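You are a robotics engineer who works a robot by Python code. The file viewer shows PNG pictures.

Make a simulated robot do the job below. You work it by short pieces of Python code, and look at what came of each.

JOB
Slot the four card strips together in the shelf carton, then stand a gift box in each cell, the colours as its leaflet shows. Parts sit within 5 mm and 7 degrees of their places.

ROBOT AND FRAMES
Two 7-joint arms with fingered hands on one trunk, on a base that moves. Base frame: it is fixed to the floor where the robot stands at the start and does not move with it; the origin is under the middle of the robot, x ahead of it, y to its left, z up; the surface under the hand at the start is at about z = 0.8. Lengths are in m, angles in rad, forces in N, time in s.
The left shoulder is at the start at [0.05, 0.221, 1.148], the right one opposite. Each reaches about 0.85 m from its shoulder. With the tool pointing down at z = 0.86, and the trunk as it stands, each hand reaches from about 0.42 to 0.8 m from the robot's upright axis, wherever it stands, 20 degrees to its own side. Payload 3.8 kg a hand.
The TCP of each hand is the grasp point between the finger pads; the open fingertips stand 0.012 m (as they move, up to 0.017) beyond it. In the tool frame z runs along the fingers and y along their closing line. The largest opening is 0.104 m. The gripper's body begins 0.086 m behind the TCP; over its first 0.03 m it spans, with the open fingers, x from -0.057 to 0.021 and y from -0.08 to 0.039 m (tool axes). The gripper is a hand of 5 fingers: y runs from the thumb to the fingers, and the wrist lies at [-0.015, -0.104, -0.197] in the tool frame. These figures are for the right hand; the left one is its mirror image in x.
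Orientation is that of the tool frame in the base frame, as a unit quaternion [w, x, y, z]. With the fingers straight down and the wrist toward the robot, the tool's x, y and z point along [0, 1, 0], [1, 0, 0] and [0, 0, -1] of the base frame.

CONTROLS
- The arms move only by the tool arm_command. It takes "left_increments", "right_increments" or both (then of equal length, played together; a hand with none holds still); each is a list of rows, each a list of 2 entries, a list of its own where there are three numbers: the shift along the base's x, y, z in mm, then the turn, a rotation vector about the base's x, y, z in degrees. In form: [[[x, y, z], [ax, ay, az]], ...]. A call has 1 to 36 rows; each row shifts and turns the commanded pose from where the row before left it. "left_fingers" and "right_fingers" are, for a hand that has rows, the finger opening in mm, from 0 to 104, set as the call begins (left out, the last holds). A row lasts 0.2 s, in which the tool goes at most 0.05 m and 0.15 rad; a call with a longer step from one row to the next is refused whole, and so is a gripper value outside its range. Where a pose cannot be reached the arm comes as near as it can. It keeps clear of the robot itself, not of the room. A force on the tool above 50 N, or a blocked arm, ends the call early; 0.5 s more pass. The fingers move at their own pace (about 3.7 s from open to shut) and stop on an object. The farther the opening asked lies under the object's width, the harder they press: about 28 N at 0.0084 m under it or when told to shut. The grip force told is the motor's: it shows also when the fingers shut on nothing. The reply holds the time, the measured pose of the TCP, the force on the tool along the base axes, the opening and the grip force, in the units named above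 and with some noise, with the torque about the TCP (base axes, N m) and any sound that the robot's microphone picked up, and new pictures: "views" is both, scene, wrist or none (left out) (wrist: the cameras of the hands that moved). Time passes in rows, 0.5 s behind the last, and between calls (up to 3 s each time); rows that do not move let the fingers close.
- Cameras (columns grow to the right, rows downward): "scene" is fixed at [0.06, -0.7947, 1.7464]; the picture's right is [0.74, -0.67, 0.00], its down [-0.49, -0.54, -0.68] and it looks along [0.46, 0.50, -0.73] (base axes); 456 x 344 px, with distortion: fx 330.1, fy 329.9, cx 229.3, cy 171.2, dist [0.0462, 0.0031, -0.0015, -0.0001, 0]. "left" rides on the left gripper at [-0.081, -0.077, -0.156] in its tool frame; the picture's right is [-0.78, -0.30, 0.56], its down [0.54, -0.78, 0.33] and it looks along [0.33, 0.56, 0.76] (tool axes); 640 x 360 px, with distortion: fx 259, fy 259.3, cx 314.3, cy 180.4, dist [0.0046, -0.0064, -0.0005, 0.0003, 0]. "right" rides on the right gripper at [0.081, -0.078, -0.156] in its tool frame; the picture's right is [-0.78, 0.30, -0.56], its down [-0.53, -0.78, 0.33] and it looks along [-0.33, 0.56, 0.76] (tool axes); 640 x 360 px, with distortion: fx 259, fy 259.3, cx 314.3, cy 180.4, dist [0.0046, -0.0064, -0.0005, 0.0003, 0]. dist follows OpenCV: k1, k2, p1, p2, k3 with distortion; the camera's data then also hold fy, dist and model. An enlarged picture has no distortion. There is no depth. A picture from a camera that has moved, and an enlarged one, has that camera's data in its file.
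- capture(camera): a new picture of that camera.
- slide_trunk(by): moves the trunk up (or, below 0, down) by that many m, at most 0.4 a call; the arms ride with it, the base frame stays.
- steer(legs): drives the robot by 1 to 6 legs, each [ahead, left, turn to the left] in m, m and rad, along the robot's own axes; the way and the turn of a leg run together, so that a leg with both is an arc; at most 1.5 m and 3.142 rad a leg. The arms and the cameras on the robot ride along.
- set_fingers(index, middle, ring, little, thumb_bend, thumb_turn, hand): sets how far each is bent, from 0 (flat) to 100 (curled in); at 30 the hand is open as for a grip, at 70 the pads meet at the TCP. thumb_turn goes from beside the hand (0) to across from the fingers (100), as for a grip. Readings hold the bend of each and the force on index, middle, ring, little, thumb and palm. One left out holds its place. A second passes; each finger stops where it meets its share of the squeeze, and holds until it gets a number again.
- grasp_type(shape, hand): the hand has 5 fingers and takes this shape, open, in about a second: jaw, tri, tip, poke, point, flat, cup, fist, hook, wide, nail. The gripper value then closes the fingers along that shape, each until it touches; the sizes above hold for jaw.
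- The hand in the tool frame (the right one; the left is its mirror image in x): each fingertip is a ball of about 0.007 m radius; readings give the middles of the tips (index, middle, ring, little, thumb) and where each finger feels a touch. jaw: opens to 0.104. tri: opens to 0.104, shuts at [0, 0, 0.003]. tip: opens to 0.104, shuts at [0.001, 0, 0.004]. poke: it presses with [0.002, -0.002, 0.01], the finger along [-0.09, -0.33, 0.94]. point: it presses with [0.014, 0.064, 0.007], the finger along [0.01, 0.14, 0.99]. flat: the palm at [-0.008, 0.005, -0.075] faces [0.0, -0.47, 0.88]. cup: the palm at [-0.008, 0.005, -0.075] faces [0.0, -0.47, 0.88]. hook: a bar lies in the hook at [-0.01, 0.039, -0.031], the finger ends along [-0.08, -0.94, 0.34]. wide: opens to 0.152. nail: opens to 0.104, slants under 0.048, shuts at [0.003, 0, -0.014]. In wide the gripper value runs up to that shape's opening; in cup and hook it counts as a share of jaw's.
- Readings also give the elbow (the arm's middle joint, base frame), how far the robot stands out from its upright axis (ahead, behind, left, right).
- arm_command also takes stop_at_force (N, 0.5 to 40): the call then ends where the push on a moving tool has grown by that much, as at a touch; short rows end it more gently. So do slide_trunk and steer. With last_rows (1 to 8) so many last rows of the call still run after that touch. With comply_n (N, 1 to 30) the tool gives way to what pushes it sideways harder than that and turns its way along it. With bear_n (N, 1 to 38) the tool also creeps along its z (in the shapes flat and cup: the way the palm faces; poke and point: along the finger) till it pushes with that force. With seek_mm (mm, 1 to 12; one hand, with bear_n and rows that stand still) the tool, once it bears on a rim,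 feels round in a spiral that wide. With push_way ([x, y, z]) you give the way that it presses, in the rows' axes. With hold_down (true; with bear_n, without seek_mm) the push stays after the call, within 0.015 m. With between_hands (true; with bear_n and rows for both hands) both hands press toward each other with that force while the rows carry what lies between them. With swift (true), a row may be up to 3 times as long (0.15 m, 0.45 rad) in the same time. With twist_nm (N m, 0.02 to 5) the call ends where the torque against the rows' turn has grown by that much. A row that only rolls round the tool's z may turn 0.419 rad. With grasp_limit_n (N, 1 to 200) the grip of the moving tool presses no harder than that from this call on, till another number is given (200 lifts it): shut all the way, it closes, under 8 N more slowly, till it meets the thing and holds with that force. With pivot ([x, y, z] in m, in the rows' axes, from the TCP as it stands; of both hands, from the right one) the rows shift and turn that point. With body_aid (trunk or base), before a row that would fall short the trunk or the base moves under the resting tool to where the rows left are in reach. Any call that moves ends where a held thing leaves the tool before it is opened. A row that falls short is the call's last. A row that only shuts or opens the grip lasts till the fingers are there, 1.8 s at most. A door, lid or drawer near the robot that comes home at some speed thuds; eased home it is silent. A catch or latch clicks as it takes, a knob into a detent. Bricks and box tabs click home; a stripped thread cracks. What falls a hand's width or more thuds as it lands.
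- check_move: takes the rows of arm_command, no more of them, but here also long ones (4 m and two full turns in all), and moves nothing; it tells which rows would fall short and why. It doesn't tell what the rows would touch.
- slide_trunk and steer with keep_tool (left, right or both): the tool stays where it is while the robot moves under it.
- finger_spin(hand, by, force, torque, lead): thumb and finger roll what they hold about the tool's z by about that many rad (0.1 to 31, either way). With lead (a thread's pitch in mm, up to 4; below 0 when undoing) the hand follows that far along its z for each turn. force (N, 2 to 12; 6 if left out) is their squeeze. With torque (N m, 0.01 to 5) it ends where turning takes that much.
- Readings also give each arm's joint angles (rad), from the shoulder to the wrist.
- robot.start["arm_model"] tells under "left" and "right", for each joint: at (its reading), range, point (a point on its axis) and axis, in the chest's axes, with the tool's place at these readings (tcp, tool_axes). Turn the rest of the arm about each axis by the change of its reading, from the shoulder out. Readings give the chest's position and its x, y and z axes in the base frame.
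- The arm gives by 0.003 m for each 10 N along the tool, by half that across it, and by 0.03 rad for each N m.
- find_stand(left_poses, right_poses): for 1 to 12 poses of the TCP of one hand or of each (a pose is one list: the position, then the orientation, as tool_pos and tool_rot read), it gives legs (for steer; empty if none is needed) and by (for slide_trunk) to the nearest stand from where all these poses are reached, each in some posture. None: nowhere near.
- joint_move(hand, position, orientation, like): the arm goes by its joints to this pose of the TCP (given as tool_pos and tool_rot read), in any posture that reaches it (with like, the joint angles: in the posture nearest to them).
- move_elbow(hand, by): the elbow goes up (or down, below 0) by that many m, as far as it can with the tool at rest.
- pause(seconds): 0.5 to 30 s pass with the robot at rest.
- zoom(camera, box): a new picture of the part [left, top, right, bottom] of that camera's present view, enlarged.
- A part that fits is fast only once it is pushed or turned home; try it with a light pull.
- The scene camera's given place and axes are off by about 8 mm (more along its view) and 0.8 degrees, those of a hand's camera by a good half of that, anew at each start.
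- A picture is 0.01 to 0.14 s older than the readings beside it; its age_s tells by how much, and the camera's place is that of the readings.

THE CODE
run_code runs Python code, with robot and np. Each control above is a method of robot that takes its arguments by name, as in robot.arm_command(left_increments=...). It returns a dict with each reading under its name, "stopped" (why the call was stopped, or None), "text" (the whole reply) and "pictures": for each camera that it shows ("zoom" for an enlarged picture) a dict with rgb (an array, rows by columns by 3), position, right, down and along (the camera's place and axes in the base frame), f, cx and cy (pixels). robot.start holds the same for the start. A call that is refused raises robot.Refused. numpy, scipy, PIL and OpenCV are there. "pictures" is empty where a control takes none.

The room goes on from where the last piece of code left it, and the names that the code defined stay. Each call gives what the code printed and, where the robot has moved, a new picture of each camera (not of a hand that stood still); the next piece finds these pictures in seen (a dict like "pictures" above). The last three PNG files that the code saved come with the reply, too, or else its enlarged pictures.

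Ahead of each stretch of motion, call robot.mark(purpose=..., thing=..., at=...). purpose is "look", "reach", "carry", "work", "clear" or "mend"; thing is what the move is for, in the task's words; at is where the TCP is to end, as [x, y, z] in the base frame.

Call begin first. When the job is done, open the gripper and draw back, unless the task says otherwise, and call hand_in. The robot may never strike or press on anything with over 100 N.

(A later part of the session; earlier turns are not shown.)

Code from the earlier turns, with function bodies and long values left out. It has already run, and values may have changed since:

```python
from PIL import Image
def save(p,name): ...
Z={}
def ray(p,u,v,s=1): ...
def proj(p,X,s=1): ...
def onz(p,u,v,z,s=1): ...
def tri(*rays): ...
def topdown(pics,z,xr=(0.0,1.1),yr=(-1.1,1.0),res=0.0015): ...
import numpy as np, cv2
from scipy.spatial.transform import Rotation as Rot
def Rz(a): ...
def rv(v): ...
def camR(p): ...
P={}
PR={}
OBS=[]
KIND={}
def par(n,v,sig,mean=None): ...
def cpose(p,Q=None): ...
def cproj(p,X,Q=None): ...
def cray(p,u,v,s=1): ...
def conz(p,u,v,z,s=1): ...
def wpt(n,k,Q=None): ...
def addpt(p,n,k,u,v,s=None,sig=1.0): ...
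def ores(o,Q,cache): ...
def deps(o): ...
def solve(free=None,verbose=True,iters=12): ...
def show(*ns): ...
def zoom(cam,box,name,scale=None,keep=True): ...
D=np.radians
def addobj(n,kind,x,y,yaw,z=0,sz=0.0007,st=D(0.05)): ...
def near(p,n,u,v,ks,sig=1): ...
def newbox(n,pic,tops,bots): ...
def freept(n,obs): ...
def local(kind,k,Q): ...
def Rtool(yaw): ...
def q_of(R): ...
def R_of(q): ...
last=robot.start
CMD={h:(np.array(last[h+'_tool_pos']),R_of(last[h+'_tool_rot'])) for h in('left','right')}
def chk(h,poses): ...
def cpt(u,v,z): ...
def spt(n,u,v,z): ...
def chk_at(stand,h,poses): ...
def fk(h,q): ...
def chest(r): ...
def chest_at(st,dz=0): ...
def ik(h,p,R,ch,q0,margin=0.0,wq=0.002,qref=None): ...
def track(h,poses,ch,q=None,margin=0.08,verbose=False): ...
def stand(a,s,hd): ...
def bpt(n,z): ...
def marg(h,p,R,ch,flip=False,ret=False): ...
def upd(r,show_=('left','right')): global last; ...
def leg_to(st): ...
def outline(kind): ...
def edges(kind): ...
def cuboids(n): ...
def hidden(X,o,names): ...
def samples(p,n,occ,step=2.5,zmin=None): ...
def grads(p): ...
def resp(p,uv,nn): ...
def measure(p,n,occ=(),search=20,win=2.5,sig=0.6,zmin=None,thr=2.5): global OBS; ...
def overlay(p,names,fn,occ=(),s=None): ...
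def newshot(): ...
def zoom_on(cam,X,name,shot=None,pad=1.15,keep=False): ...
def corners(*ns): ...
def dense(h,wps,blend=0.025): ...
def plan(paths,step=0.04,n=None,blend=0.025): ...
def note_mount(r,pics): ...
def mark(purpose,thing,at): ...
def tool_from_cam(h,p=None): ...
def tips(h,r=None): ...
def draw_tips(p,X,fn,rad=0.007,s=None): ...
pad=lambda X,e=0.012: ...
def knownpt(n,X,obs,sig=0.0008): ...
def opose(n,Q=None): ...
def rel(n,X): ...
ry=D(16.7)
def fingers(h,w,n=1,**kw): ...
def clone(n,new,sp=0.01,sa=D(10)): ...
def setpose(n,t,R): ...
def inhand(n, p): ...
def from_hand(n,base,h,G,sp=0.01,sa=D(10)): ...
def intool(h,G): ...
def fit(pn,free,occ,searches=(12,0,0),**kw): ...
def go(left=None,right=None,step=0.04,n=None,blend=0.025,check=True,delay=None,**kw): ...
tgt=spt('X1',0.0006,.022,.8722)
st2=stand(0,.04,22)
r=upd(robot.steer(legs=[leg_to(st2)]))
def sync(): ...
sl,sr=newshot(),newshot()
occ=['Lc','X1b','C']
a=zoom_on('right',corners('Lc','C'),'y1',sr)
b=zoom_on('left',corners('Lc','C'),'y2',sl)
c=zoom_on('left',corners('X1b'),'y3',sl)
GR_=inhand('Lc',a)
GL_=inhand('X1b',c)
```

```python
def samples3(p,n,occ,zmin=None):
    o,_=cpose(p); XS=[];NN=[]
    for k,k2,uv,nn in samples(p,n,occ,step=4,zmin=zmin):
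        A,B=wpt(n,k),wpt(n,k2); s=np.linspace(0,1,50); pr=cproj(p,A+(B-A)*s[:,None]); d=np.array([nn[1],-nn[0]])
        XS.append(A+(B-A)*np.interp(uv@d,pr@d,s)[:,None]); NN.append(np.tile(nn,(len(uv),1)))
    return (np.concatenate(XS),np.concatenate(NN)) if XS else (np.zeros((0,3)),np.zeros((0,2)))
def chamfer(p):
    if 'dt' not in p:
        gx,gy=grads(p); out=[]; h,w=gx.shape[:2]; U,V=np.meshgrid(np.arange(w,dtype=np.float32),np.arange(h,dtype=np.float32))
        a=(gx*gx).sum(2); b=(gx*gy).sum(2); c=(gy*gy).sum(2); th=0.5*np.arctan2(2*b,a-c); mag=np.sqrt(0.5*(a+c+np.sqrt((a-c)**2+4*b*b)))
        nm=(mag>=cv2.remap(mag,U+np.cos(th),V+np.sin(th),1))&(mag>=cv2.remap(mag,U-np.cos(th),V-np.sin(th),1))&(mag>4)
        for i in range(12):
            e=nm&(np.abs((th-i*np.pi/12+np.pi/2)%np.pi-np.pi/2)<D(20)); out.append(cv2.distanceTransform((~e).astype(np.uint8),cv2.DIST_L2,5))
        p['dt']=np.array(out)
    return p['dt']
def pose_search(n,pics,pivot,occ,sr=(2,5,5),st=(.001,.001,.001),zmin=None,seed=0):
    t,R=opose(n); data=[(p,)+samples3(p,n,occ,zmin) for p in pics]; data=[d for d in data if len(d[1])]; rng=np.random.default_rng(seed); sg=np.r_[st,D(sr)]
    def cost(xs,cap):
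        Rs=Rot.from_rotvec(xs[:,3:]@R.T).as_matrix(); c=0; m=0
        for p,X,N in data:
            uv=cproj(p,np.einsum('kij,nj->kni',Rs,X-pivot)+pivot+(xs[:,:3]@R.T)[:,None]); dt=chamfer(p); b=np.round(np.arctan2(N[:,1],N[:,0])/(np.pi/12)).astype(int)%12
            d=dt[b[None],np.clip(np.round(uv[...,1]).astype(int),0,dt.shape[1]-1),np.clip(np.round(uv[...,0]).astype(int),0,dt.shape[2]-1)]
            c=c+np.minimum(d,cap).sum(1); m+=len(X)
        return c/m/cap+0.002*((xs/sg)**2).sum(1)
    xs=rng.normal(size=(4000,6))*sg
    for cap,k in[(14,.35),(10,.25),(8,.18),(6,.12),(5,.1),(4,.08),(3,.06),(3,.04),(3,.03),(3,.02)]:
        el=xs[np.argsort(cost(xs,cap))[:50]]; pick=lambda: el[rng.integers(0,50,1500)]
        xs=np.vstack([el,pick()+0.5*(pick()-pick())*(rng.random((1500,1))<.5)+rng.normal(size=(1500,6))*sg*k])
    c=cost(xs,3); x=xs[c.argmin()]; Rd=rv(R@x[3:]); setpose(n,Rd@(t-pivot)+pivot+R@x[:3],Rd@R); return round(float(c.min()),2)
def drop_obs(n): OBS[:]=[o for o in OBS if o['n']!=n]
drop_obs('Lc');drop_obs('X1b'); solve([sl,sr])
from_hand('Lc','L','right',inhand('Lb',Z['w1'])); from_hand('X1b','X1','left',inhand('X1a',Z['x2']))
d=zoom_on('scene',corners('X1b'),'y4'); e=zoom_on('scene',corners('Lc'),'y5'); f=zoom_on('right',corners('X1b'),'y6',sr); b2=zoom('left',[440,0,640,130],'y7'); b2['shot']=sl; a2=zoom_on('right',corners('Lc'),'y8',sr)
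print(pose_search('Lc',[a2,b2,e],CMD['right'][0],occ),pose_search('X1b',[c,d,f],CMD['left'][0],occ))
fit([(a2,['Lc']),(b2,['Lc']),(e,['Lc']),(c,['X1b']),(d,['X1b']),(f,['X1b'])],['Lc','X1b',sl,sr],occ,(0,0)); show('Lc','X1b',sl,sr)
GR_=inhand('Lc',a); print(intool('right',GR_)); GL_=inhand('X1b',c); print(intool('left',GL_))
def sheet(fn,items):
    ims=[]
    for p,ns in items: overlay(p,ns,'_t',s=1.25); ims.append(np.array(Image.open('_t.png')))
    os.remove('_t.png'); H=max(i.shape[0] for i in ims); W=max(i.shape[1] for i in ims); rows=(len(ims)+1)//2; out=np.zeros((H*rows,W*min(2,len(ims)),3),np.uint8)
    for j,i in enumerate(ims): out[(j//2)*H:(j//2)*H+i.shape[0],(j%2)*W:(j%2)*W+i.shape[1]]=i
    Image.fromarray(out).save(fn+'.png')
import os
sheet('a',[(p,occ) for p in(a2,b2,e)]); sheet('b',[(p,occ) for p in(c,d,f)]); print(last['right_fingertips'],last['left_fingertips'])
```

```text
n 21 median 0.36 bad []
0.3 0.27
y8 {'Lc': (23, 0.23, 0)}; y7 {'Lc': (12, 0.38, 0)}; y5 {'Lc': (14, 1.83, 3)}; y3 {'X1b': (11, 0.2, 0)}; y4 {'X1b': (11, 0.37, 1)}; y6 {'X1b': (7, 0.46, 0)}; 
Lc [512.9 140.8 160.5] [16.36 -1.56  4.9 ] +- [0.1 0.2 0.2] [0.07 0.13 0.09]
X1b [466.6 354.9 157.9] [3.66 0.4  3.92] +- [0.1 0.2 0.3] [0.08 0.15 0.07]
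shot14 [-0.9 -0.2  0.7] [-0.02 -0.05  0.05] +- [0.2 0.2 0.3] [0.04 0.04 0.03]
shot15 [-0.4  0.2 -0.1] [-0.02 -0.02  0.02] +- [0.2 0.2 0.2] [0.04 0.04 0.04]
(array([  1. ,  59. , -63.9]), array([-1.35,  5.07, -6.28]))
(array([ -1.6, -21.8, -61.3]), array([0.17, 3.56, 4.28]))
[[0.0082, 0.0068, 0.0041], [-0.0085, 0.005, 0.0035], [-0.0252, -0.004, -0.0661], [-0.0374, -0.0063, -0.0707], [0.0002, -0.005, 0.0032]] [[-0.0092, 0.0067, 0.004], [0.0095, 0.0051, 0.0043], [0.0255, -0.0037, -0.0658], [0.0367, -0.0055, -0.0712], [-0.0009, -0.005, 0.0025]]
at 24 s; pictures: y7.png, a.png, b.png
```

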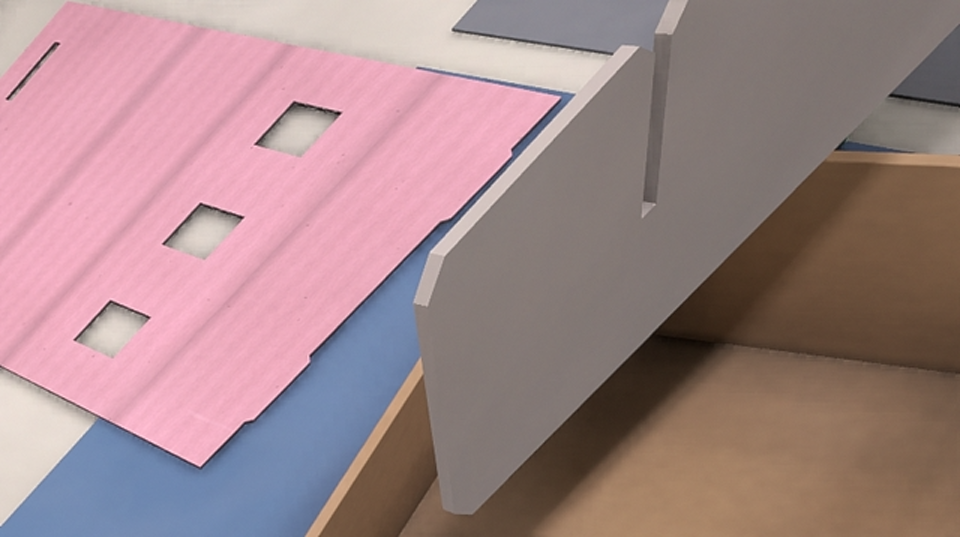

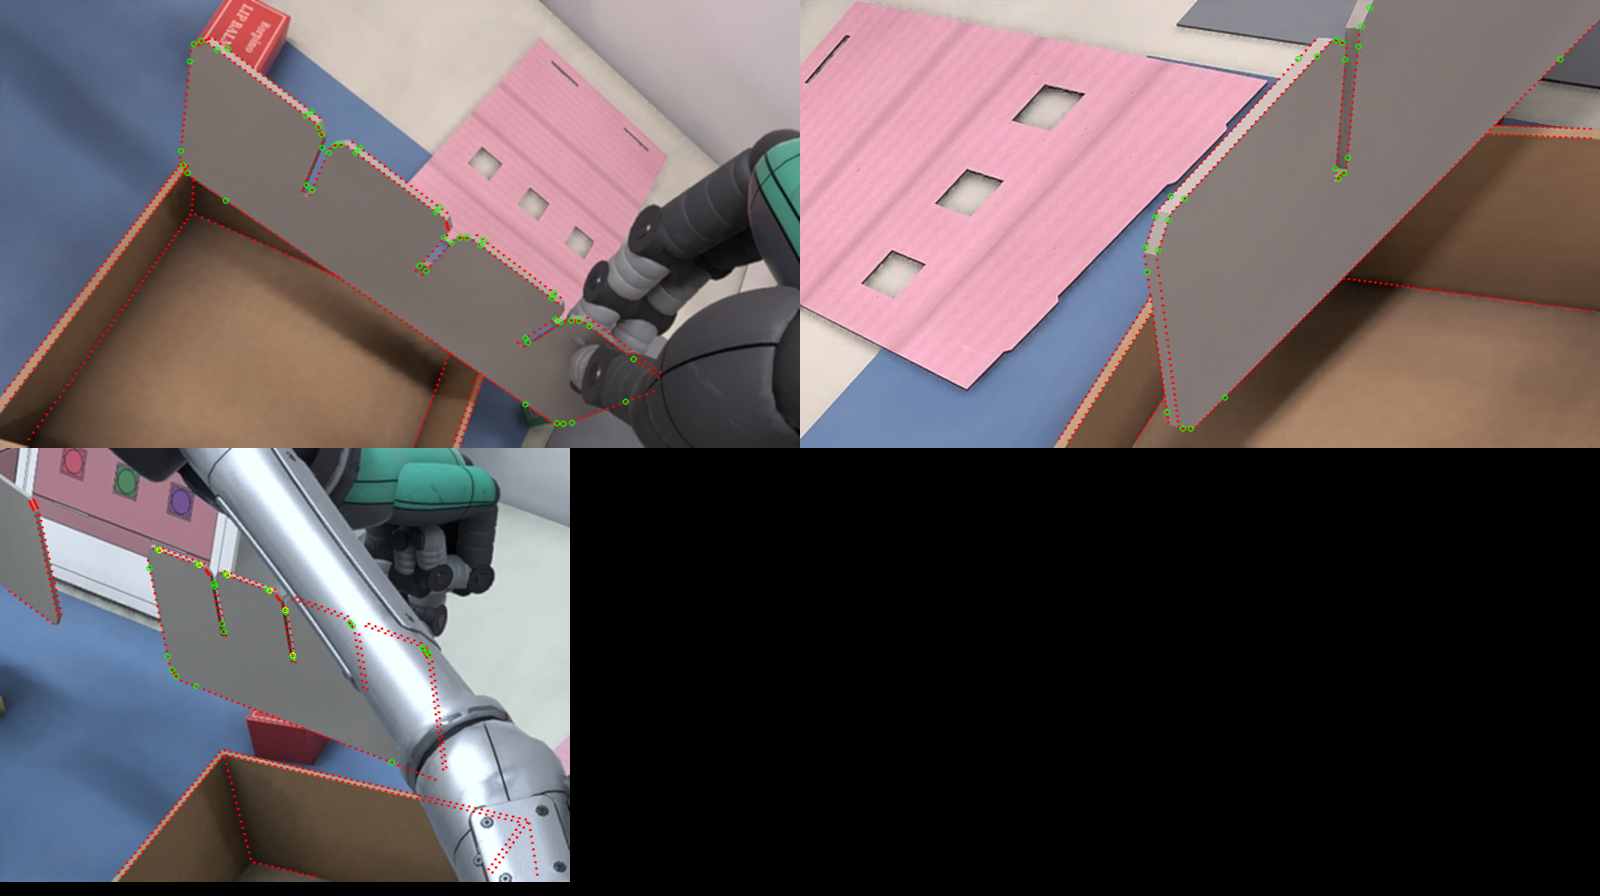

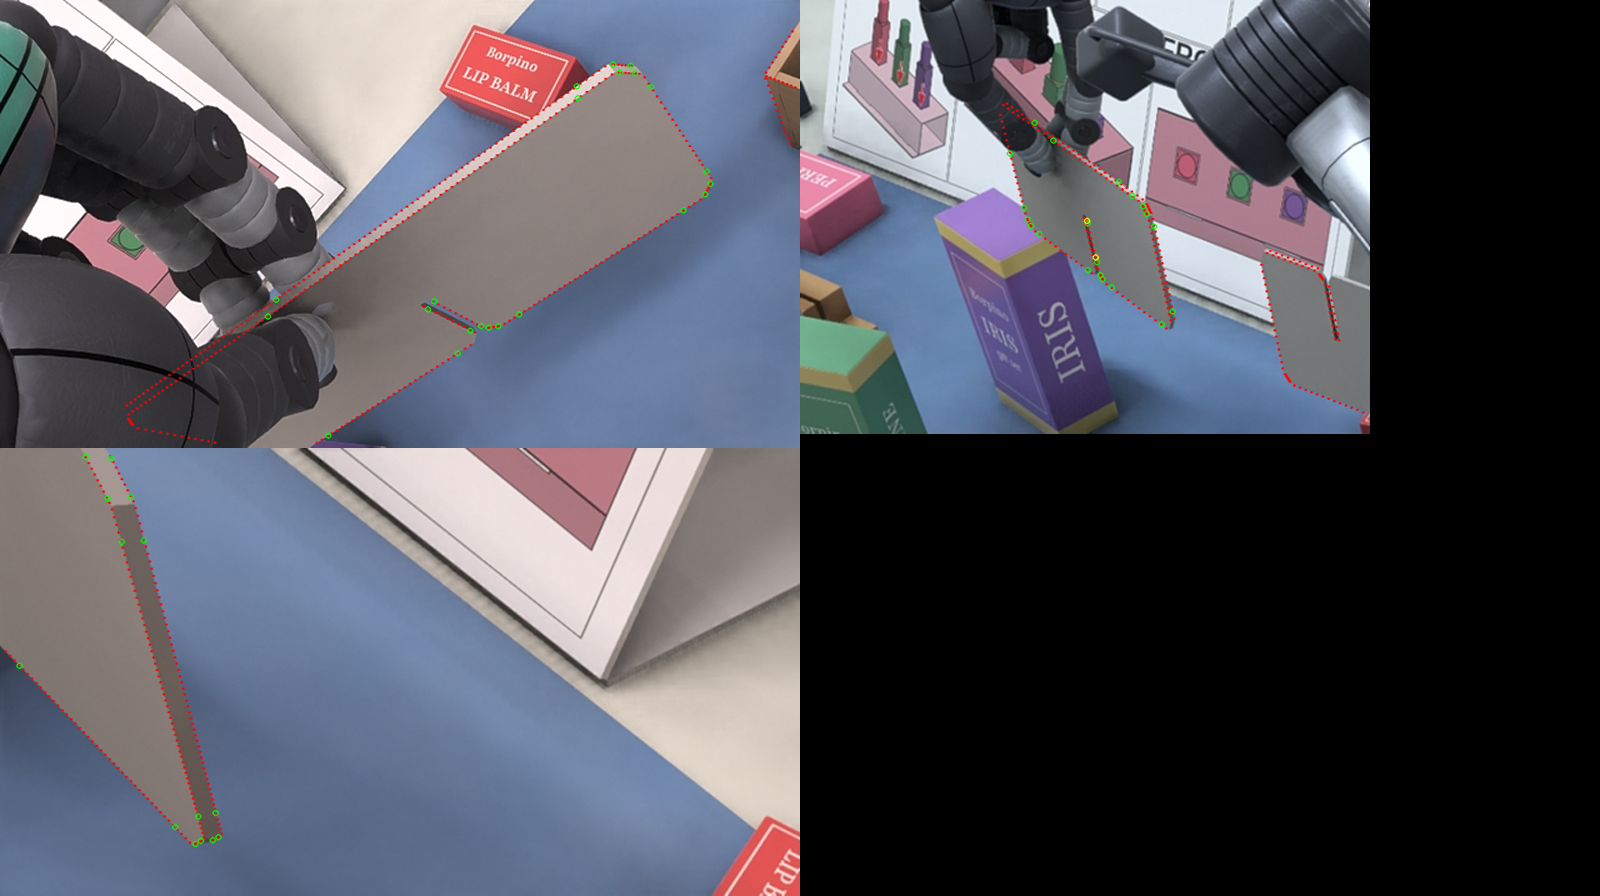

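```python
solve(); show('cam_left','cam_right','cam_scene','tz','strip','carton','C','Lc','X1b')
CN='C'
def cpose_t(u,v,h,yaw=0.0):
    o,R=opose(CN); R=Rz(P[CN][3]); return o+R@np.array([u,v,P['carton'][4]+h]),R@Rz(yaw)
def tool_for(h,n,target):
    t,R=opose(n); Rd=target[1]@R.T; ta,_=tool_from_cam(h); p,Rc=CMD[h]
    return p+(target[0]+Rd@(ta-t)-ta), Rd@Rc
def in_carton(n,yaw=0.0):
    o,Rc=cpose_t(0,0,0); t,R=opose(n); w=np.degrees(Rot.from_matrix(Rc.T@R@Rz(-yaw)).as_rotvec())
    H=P['box'][2] if KIND[n]=='box' else P['strip'][2]
    print(n,'bottom uvh',(Rc.T@(t-o)*1000).round(1),'top',(Rc.T@(t+R[:,2]*H-o)*1000).round(1),'turn about u,v,z',w.round(2))
tR=tool_for('right','Lc',cpose_t(0,0,.079)); tL=tool_for('left','X1b',cpose_t(0,.135,.095,-np.pi/2))
mid=(0.5*(CMD['left'][0]+tL[0])+[0,0,.02],rv(0.5*Rot.from_matrix(tL[1]@CMD['left'][1].T).as_rotvec())@CMD['left'][1])
mark('carry','long card strip',tool_for('right','Lc',cpose_t(0,0,0))[0])
r=go(right=[tR],left=[mid,tL]); print(r['left_joint angles'],r['right_joint angles'])
CNT=[0]
def look(hR=None,hL=None,fixed=(),freeC=False,wide=True,scene=True,fn=('a','b'),sr=(1,2.5,2.5)):
    # hR/hL: base names of what the hands hold; returns new instance names
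    global GR_,GL_,CN
    CNT[0]+=1; i=CNT[0]; sl,sr_=newshot(),newshot(); held={}
    if hR: held['right']=from_hand('%s_%d'%(hR,i),hR,'right',GR_)
    if hL: held['left']=from_hand('%s_%d'%(hL,i),hL,'left',GL_)
    free=list(held.values())+[sl,sr_]
    if freeC:
        new='C_%d'%i; KIND[new]='carton'; par(new,P[CN].copy(),[.003,.003,.0001,D(2),D(.02),D(.02)]); CN=new; free.append(new)
    occ=list(held.values())+list(fixed)+[CN]; pics=[]
    for cam,sh in(('right',sr_),('left',sl))+((('scene',None),) if scene else ()):
        pics.append(zoom_on(cam,corners(*occ),'%s%d'%(cam[0],i),sh,pad=1.03))
        for n in held.values():
            if cam!='scene': pics.append(zoom_on(cam,corners(n),'%s%d%s'%(cam[0],i,n),sh,pad=1.08))
    if wide: print('search',[pose_search(n,pics,tool_from_cam(h)[0],occ,sr=sr) for h,n in held.items()])
    fit([(p,occ) for p in pics],free,occ,(0,0,0))
    for h,n in held.items():
        G=inhand(n,[p for p in pics if p['cam']==h][0]); print(h,'in hand',intool(h,G))
        if h=='right': GR_=G
        else: GL_=G
        in_carton(n,-np.pi/2 if KIND[n]=='cross' else 0)
    show(CN,sl,sr_); sheet(fn[0],[(p,occ) for p in pics[:4]])
    if len(pics)>4: sheet(fn[1],[(p,occ) for p in pics[4:]])
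    return held.get('right'),held.get('left')
nR,nL=look('L','X1')
```

```text
n 882 median 0.37 bad []
cam_left [-2.4 -7.9  0.6] [ 0.   -0.5   0.34] +- [0.5 0.5 0.9] [0.06 0.06 0.05]
cam_right [ 2.5 -1.3 -3.8] [ 0.31 -0.49  0.15] +- [0.6 0.5 0.9] [0.06 0.06 0.05]
cam_scene [4.3 0.2 4.1] [-0.04 -0.3   0.28] +- [1.3 1.3 3.6] [0.05 0.05 0.04]
tz [802.02] +- [0.95]
strip [164.   129.17  69.89   2.09   3.59   6.    41.71   2.37  35.35   3.12   4.32   3.66   5.91] +- [0.2  0.14 0.2  0.03 0.12 0.19 0.07 0.07 0.27 0.2  0.32 0.2  0.32]
carton [136.48 171.41  75.33   2.87   3.7 ] +- [0.2  0.22 0.3  0.09 0.34]
C [500.6 149.8  -0.2] [28.36  0.01  0.  ] +- [0.5 0.5 0.4] [0.06 0.04 0.04]
Lc [512.6 140.8 160.5] [16.33 -1.62  5.  ] +- [0.5 0.5 0.5] [0.09 0.13 0.12]
X1b [466.3 354.8 157.9] [3.66 0.36 3.99] +- [0.5 0.5 0.5] [0.1  0.17 0.1 ]
t 26.4 stopped: None base [-0.0077, 0.0369, 0.399] []
left [0.4545, 0.278, 0.9612] yaw -65.8 z [ 0.025 -0.058 -0.998] F [-0.5, -0.2, -0.1] M [-0.02, -0.01, 0.01] w 0.0 g 20.1 [8.7, 10.1, 0.1, 0.1, 18.9, 0.1]
right [0.5286, 0.095, 0.9468] yaw 34.5 z [ 0.067  0.071 -0.995] F [-0.2, 0.4, -0.1] M [0.0, 0.0, 0.0] w 0.0 g 20.2 [8.4, 9.8, 0.0, 0.1, 18.2, 0.0]
[-1.166, 2.484, 1.222, 1.532, 2.365, -0.915, -0.967] [1.377, 1.063, -1.25, 2.126, -2.246, 1.169, -2.227]
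search [0.33, 0.27]
r1 {'L_1': (14, 0.34, 0), 'X1_1': (7, 0.79, 1), 'C': (12, 0.47, 1)}; r1L_1 {'L_1': (25, 0.56, 0), 'X1_1': (2, 0.14, 0), 'C': (11, 0.7, 0)}; r1X1_1 {'L_1': (11, 0.44, 0), 'X1_1': (11, 0.29, 0), 'C': (4, 0.42, 0)}; l1 {'L_1': (18, 0.22, 0), 'X1_1': (9, 0.42, 0), 'C': (9, 0.38, 1)}; l1L_1 {'L_1': (24, 0.23, 1), 'X1_1': (5, 0.21, 0), 'C': (11, 0.44, 0)}; l1X1_1 {'L_1': (8, 0.12, 0), 'X1_1': (11, 0.37, 0), 'C': (7, 0.52, 0)}; s1 {'L_1': (10, 0.59, 0), 'X1_1': (8, 0.81, 0), 'C': (0, None, 0)}; 
right in hand (array([  1.1,  59. , -63. ]), array([-1.49,  5.02, -5.93]))
L_1 bottom uvh [-0.  -0.1 79.6] top [ -0.5  -0.2 149.5] turn about u,v,z [ 0.1  -0.37  0.35]
left in hand (array([ -3.1, -20.6, -61.4]), array([0.29, 4.04, 4.28]))
X1_1 bottom uvh [  0.2 135.5  94.6] top [  0.1 135.1 164.5] turn about u,v,z [ 0.32 -0.03  0.04]
C [500.6 149.8  -0.2] [28.36  0.01  0.  ] +- [0.5 0.5 0.4] [0.06 0.04 0.04]
shot16 [-1.   0.7  0.1] [-0.07 -0.05  0.01] +- [0.2 0.3 0.2] [0.04 0.04 0.04]
shot17 [-0.1 -0.3 -0.3] [ 0.03  0.04 -0.02] +- [0.2 0.2 0.2] [0.04 0.04 0.04]
at 26 s; pictures: scene, right, left, a.png, b.png
```

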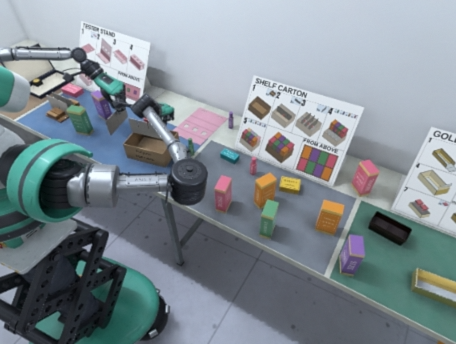

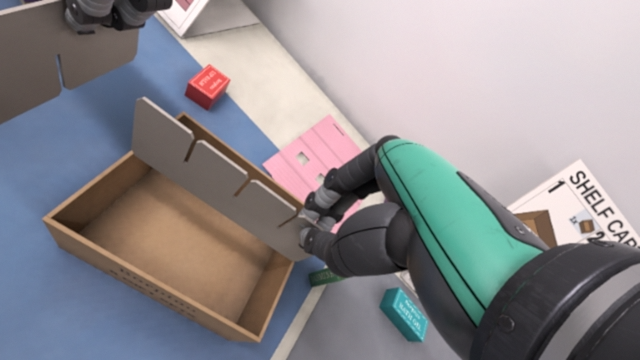

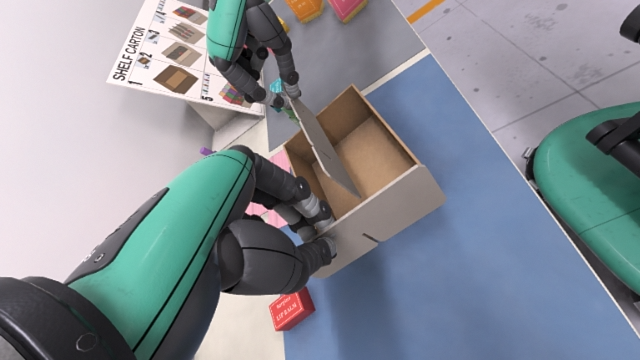

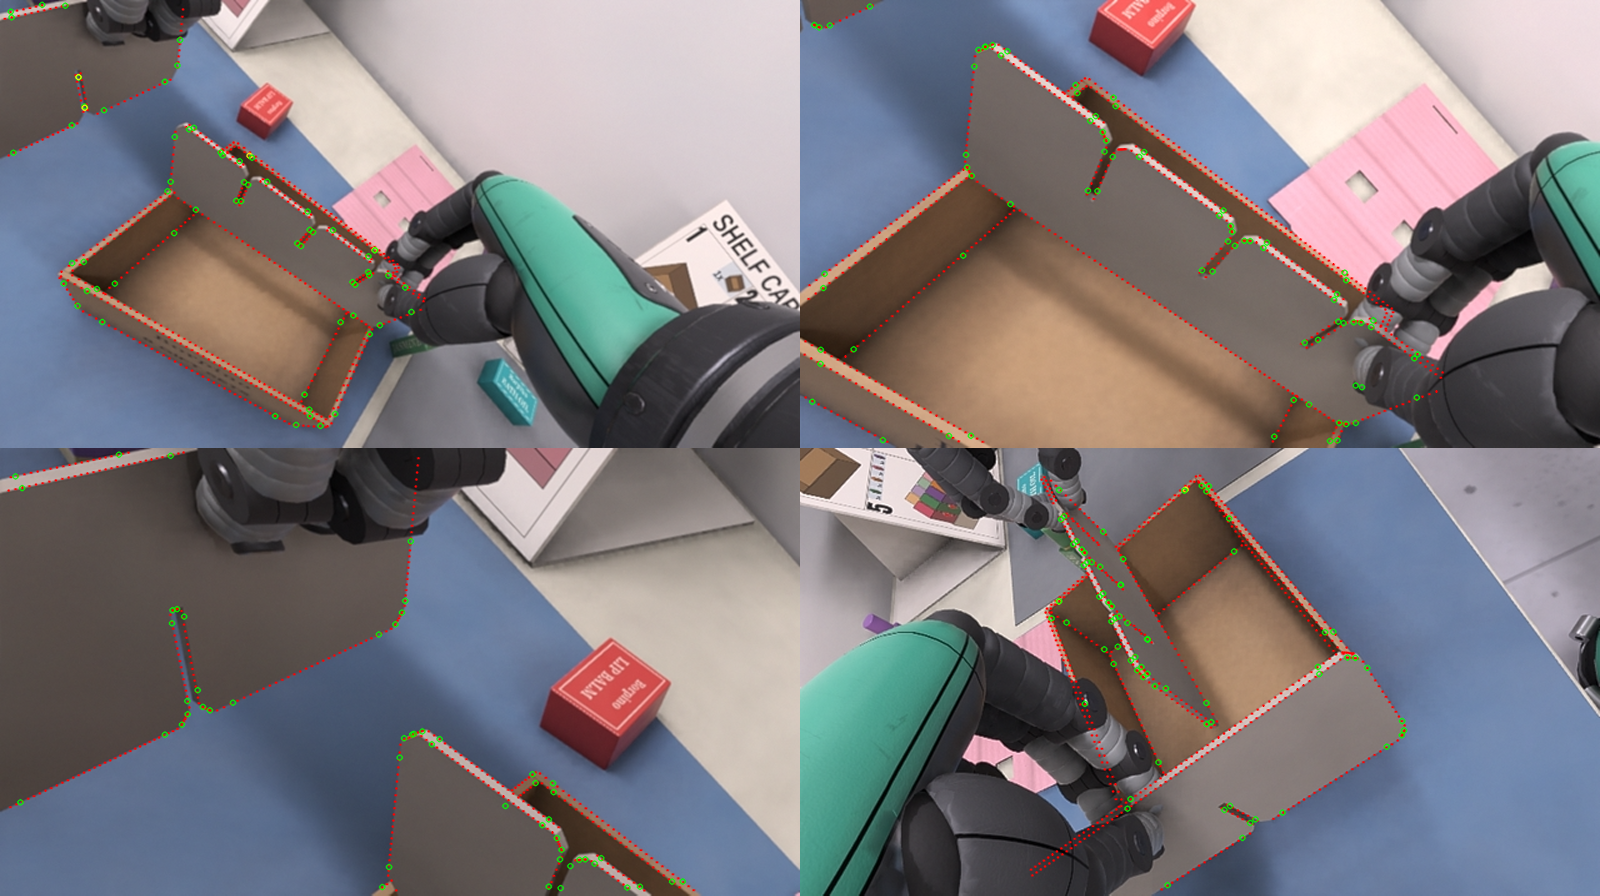

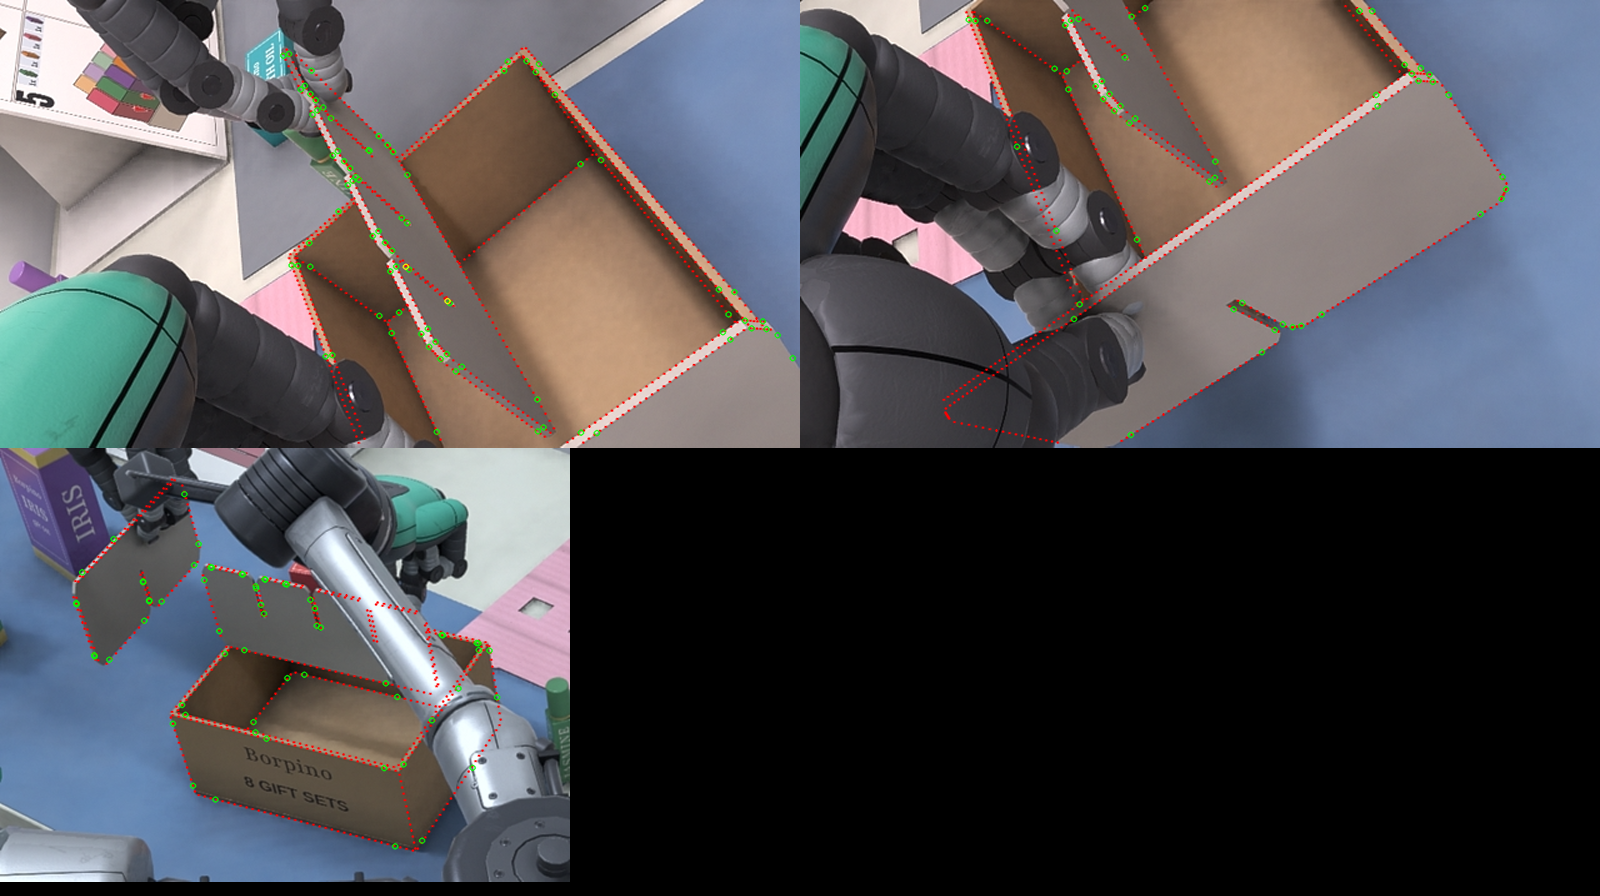

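```python
t1=tool_for('right',nR,cpose_t(0,0,.072)); t2=tool_for('right',nR,cpose_t(0,0,0.0))
mark('carry','long card strip',t2[0])
r=go(right=[t1,t2],step=0.008,blend=0.003,stop_at_force=4); print(r['text'].split('\n')[0:2])
nR,nL=look('L','X1',freeC=True)
```

```text
t 27.8 stopped: stopped in row 4 (right hand): the force on the tool changed by as much as was asked; the commanded pose now lies on the row's line, as far along as the tool got base [-0.0077, 0.0369, 0.399] []
right [0.5288, 0.0953, 0.9365] yaw 34.5 z [ 0.066  0.065 -0.996] F [-0.2, -1.3, -0.3] M [-0.01, -0.03, 0.01] w 0.0 g 19.8 [6.5, 12.6, 0.0, 0.1, 19.0, 0.0]
['time_s: 27.8', 'left_tool_pos: [0.4544, 0.2785, 0.9612]']
search [0.88, 0.35]
r2 {'L_2': (4, 1.29, 0), 'X1_2': (3, 0.5, 0), 'C_2': (13, 0.52, 1)}; r2L_2 {'L_2': (6, 1.81, 0), 'X1_2': (0, None, 0), 'C_2': (9, 0.53, 1)}; r2X1_2 {'L_2': (1, 1.6, 0), 'X1_2': (3, 0.89, 1), 'C_2': (2, 0.46, 0)}; l2 {'L_2': (5, 0.73, 0), 'X1_2': (10, 0.42, 0), 'C_2': (9, 0.76, 1)}; l2L_2 {'L_2': (6, 1.22, 0), 'X1_2': (5, 0.18, 0), 'C_2': (10, 0.74, 0)}; l2X1_2 {'L_2': (2, 1.6, 0), 'X1_2': (11, 0.31, 0), 'C_2': (7, 0.52, 0)}; s2 {'L_2': (2, 1.68, 0), 'X1_2': (8, 1.16, 0), 'C_2': (10, 0.53, 2)}; 
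right in hand (array([ 11.5,  55.5, -66.8]), array([ -5.27,   4.02, -15.02]))
L_2 bottom uvh [12.3 -2.8 65.8] top [ 11.2   1.6 135.5] turn about u,v,z [-3.54 -1.25 -9.  ]
left in hand (array([ -2.9, -21.1, -61.8]), array([0.1 , 3.82, 4.21]))
X1_2 bottom uvh [ -0.4 136.7  94.4] top [ -0.2 136.6 164.3] turn about u,v,z [0.09 0.17 0.23]
C_2 [500.9 148.9  -0.2] [28.21  0.01  0.01] +- [0.2 0.2 0.1] [0.06 0.02 0.02]
shot18 [-0.4  0.8  0.5] [-0.03 -0.08  0.01] +- [0.3 0.3 0.3] [0.04 0.04 0.05]
shot19 [-0.4 -0.1 -1.6] [ 0.01 -0.07  0.02] +- [0.3 0.3 0.2] [0.05 0.05 0.05]
at 28 s; pictures: scene, right, a.png, b.png
```

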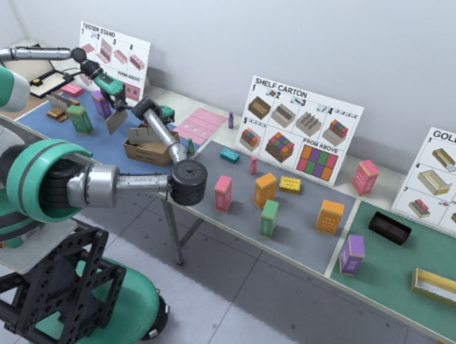

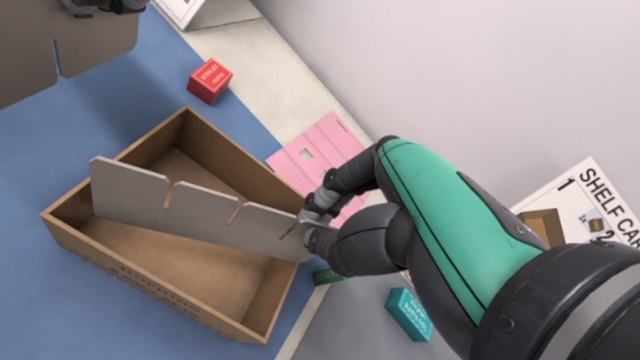

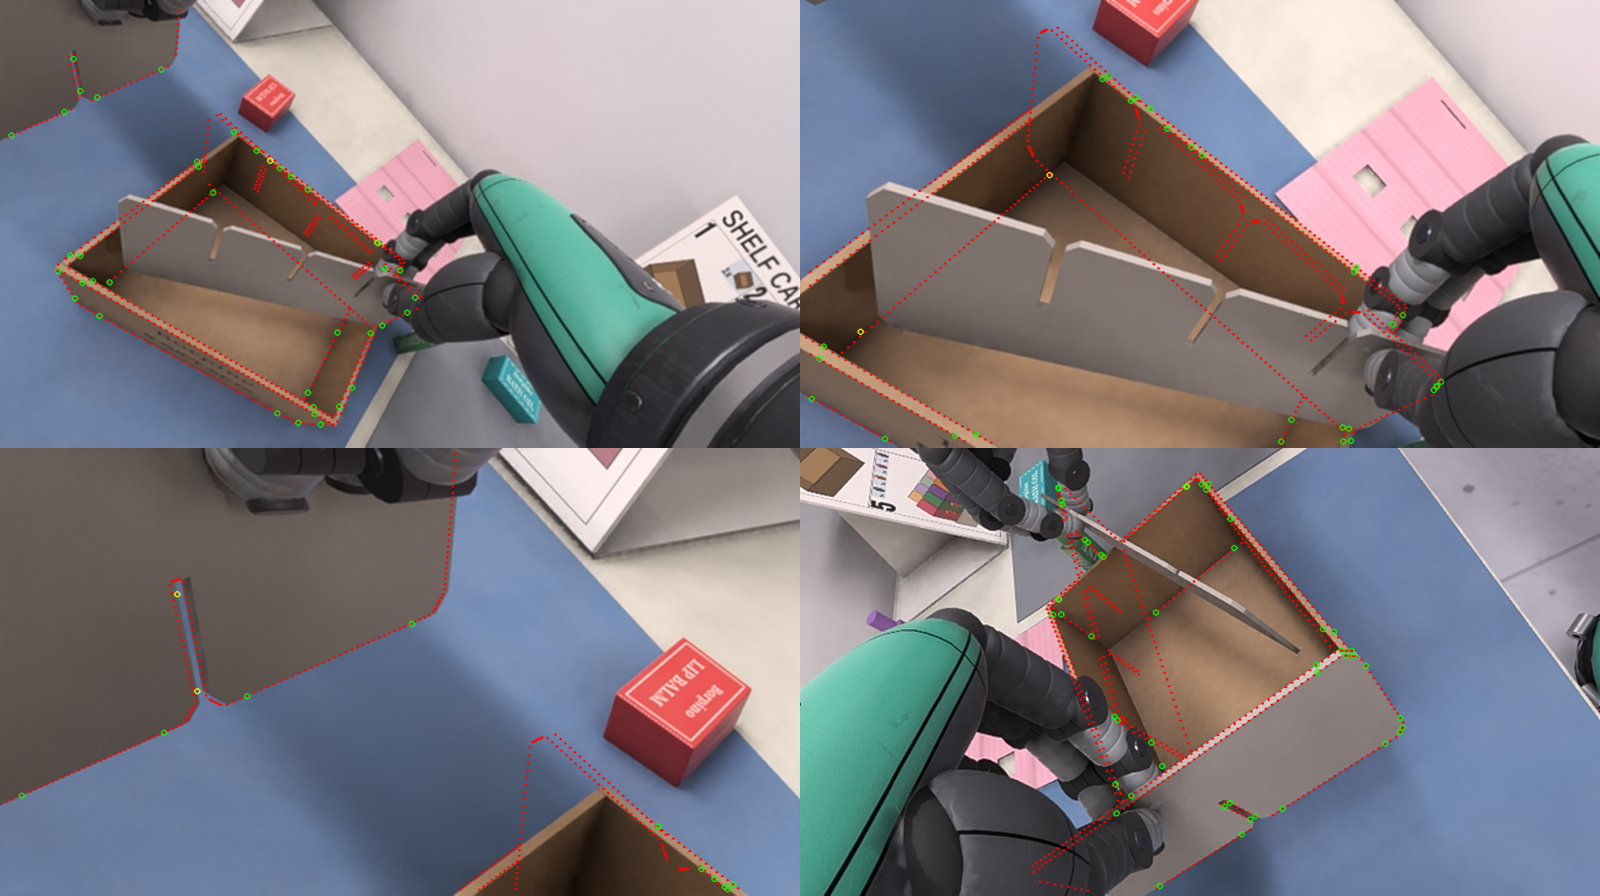

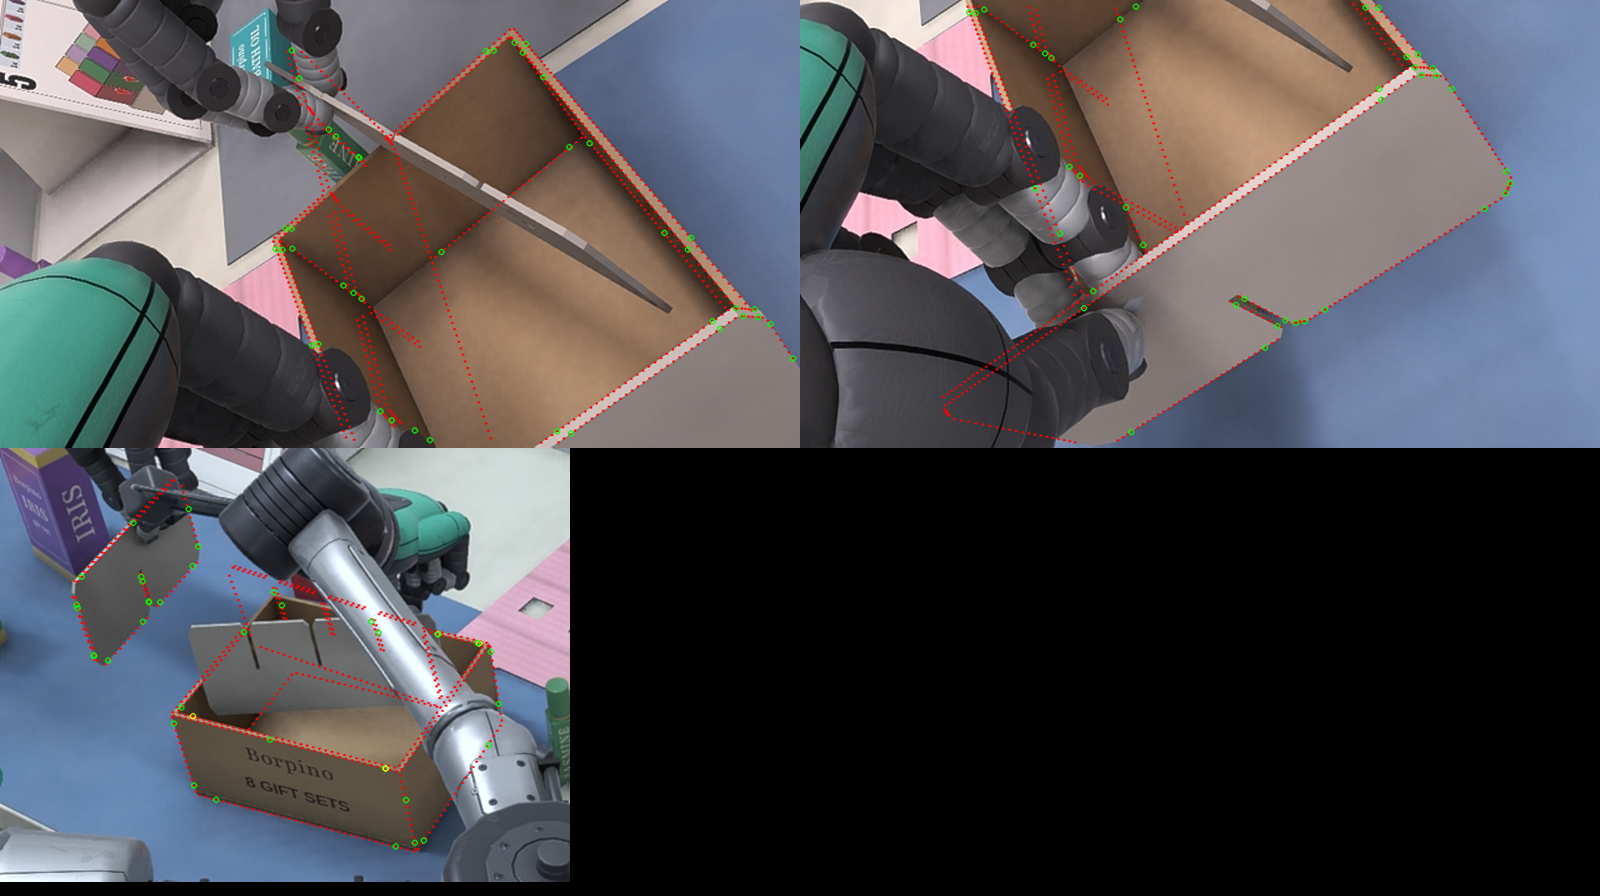

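```python
print(last['text'])
drop_obs('L_2')
for pic,k,u,v in [('r2L_2',(-1,'top',1),883-800,187),('r2L_2',(-1,'root',0,1),1046-800,302),('r2L_2',(-1,'root',0,0),1191-800,341),('r2L_2',(-1,'root',0,-1),1313-800,374),('r2L_2',(-1,'bot',1),889-800,329),
   ('s2',(-1,'top',1),193,626-448),('s2',(-1,'root',0,1),258,668-448),('s2',(-1,'root',0,0),320,666-448),('s2',(-1,'bot',1),217,716-448)]:
    addpt(Z[pic],'L_2',k,u,v,s=1.25,sig=2)
PR['L_2'][1][:]=[.05,.05,.05,1,1,1]; solve(['L_2']); occ=['L_2','X1_2','C_2']
pics=[Z[k] for k in('r2','r2L_2','r2X1_2','l2','l2L_2','l2X1_2','s2')]
drop_obs('X1_2'); solve(['shot18','shot19']); pose_search('X1_2',pics,CMD['left'][0],occ,sr=(1,1,1))
fit([(p,occ) for p in pics],occ+['shot18','shot19'],occ,(0,0,0)); show('C_2','shot18','shot19'); in_carton('L_2'); GR_=inhand('L_2',pics[0]); GL_=inhand('X1_2',pics[3]); print(intool('right',GR_))
o,Rc=cpose_t(0,0,0)
for k in [(0,'bot',1),(0,'sb',1),(0,'top',1),(0,'bot',-1),(0,'sb',-1),(0,'st',-1)]: print(k,((wpt('L_2',k)-o)@Rc*1000).round(1))
TR=tips('right'); print(rel('L_2',TR))
t,R=tool_from_cam('right'); print([rel('L_2',t+R@np.array(x)) for x in last['right_touch'] if x is not None])
draw_tips(zoom_on('right',pad(TR,.02),'f'),TR,'a'); draw_tips(zoom_on('left',pad(TR,.02),'f'),TR,'b'); sheet('c',[(Z[k],occ) for k in('r2L_2','l2L_2')])
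```

```text
time_s: 27.8
left_tool_pos: [0.4544, 0.2785, 0.9612]
left_tool_rot: [0.031, 0.977, 0.211, 0.006]
left_ft_force: [-0.5, 0.5, -0.3]
left_moment: [0.0, 0.0, -0.02]
left_width: 0.0
left_grasp_force: 20.1
left_shape: tri
left_bend: [70.0, 70.0, 100.0, 100.0, 70.0, 100.0]
left_finger forces: [8.8, 10.1, 0.0, 0.0, 18.9, 0.0]
left_fingertips: [[-0.0092, 0.0067, 0.004], [0.0095, 0.0051, 0.0043], [0.0255, -0.0037, -0.0658], [0.0367, -0.0055, -0.0712], [-0.0007, -0.0049, 0.0027]]
left_touch: [[-0.0088, 0.0014, 0.0032], [0.0077, 0.002, 0.0039], -, -, [-0.0002, -0.0007, 0.0027]]
left_joint angles: [-1.166, 2.482, 1.222, 1.532, 2.365, -0.913, -0.965]
left_elbow: [0.1139, 0.4983, 1.201]
right_tool_pos: [0.5288, 0.0953, 0.9365]
right_tool_rot: [0.014, 0.465, 0.884, 0.044]
right_ft_force: [-0.2, -1.3, -0.3]
right_moment: [-0.01, -0.03, 0.01]
right_width: 0.0
right_grasp_force: 19.8
right_shape: tri
right_bend: [71.0, 68.0, 100.0, 100.0, 70.0, 100.0]
right_finger forces: [6.5, 12.6, 0.0, 0.1, 19.0, 0.0]
right_fingertips: [[0.0079, 0.0052, 0.0033], [-0.0057, 0.0081, 0.0048], [-0.0252, -0.004, -0.0661], [-0.0374, -0.0063, -0.0707], [-0.0039, -0.004, 0.0025]]
right_touch: [[0.0062, 0.0006, 0.0016], [-0.007, 0.0037, 0.0039], -, -, [-0.0031, 0.0009, 0.002]]
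right_joint angles: [1.36, 1.058, -1.26, 2.119, -2.269, 1.155, -2.225]
right_elbow: [0.3616, -0.3056, 1.0984]
right joints allow a turn about the tool's z of: [5.585, -0.524]
trunk travel left (down, up): [-0.225, 0.231]
robot x, y, heading: [-0.0077, 0.0369, 0.399]
stands out: [0.587, 0.36, 0.454, 0.532]
chest position: [-0.0016, 0.0439, 1.1527]
chest axes: [[0.9145, 0.3793, -0.1405], [-0.3831, 0.9237, 0.0], [0.1298, 0.0539, 0.9901]]
stopped in row 4 (right hand): the force on the tool changed by as much as was asked; the commanded pose now lies on the row's line, as far along as the tool got
n 9 median 0.85 bad []
n 55 median 0.6 bad []
r2 {'L_2': (11, 0.53, 0), 'X1_2': (5, 0.76, 2), 'C_2': (14, 0.39, 1)}; r2L_2 {'L_2': (30, 0.45, 0), 'X1_2': (0, None, 0), 'C_2': (12, 0.47, 0)}; r2X1_2 {'L_2': (0, None, 0), 'X1_2': (9, 0.41, 0), 'C_2': (4, 0.22, 0)}; l2 {'L_2': (21, 0.41, 0), 'X1_2': (10, 0.36, 0), 'C_2': (9, 0.58, 1)}; l2L_2 {'L_2': (20, 0.42, 0), 'X1_2': (5, 0.17, 0), 'C_2': (11, 0.57, 0)}; l2X1_2 {'L_2': (3, 0.39, 0), 'X1_2': (11, 0.33, 0), 'C_2': (8, 0.6, 0)}; s2 {'L_2': (16, 0.51, 0), 'X1_2': (8, 1.06, 0), 'C_2': (12, 0.37, 1)}; 
C_2 [501.  149.1  -0.2] [28.28  0.01  0.  ] +- [0.1 0.2 0.1] [0.05 0.02 0.02]
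shot18 [-1.1  0.7  0.5] [-0.06 -0.    0.04] +- [0.2 0.3 0.2] [0.04 0.04 0.05]
shot19 [-0.7 -0.6 -1.7] [ 0.04 -0.06 -0.09] +- [0.2 0.2 0.2] [0.04 0.04 0.04]
L_2 bottom uvh [-23.9 -11.3  67.7] top [-16.6  -4.5 136.8] turn about u,v,z [-4.5   6.87 19.09]
(array([-24.8,  51.2, -61.4]), array([-4.5 , 12.41, 13.09]))
(0, 'bot', 1) [-49.8  62.5  63.2]
(0, 'sb', 1) [-50.3  66.6  68.8]
(0, 'top', 1) [-42.5  69.4 132.4]
(0, 'bot', -1) [  2.  -85.1  72.1]
(0, 'sb', -1) [  3.9 -87.9  78.2]
(0, 'st', -1) [  9.9 -82.3 135.6]
[[  6.3 -52.1  58.3]
 [  6.4 -65.9  56.1]
 [ -5.2 -61.5  56. ]]
[array([  1.2, -52.8,  58.9]), array([  1.8, -66.2,  55.9]), array([ -0.5, -61.9,  57.6])]
at 28 s; pictures: a.png, b.png, c.png
```

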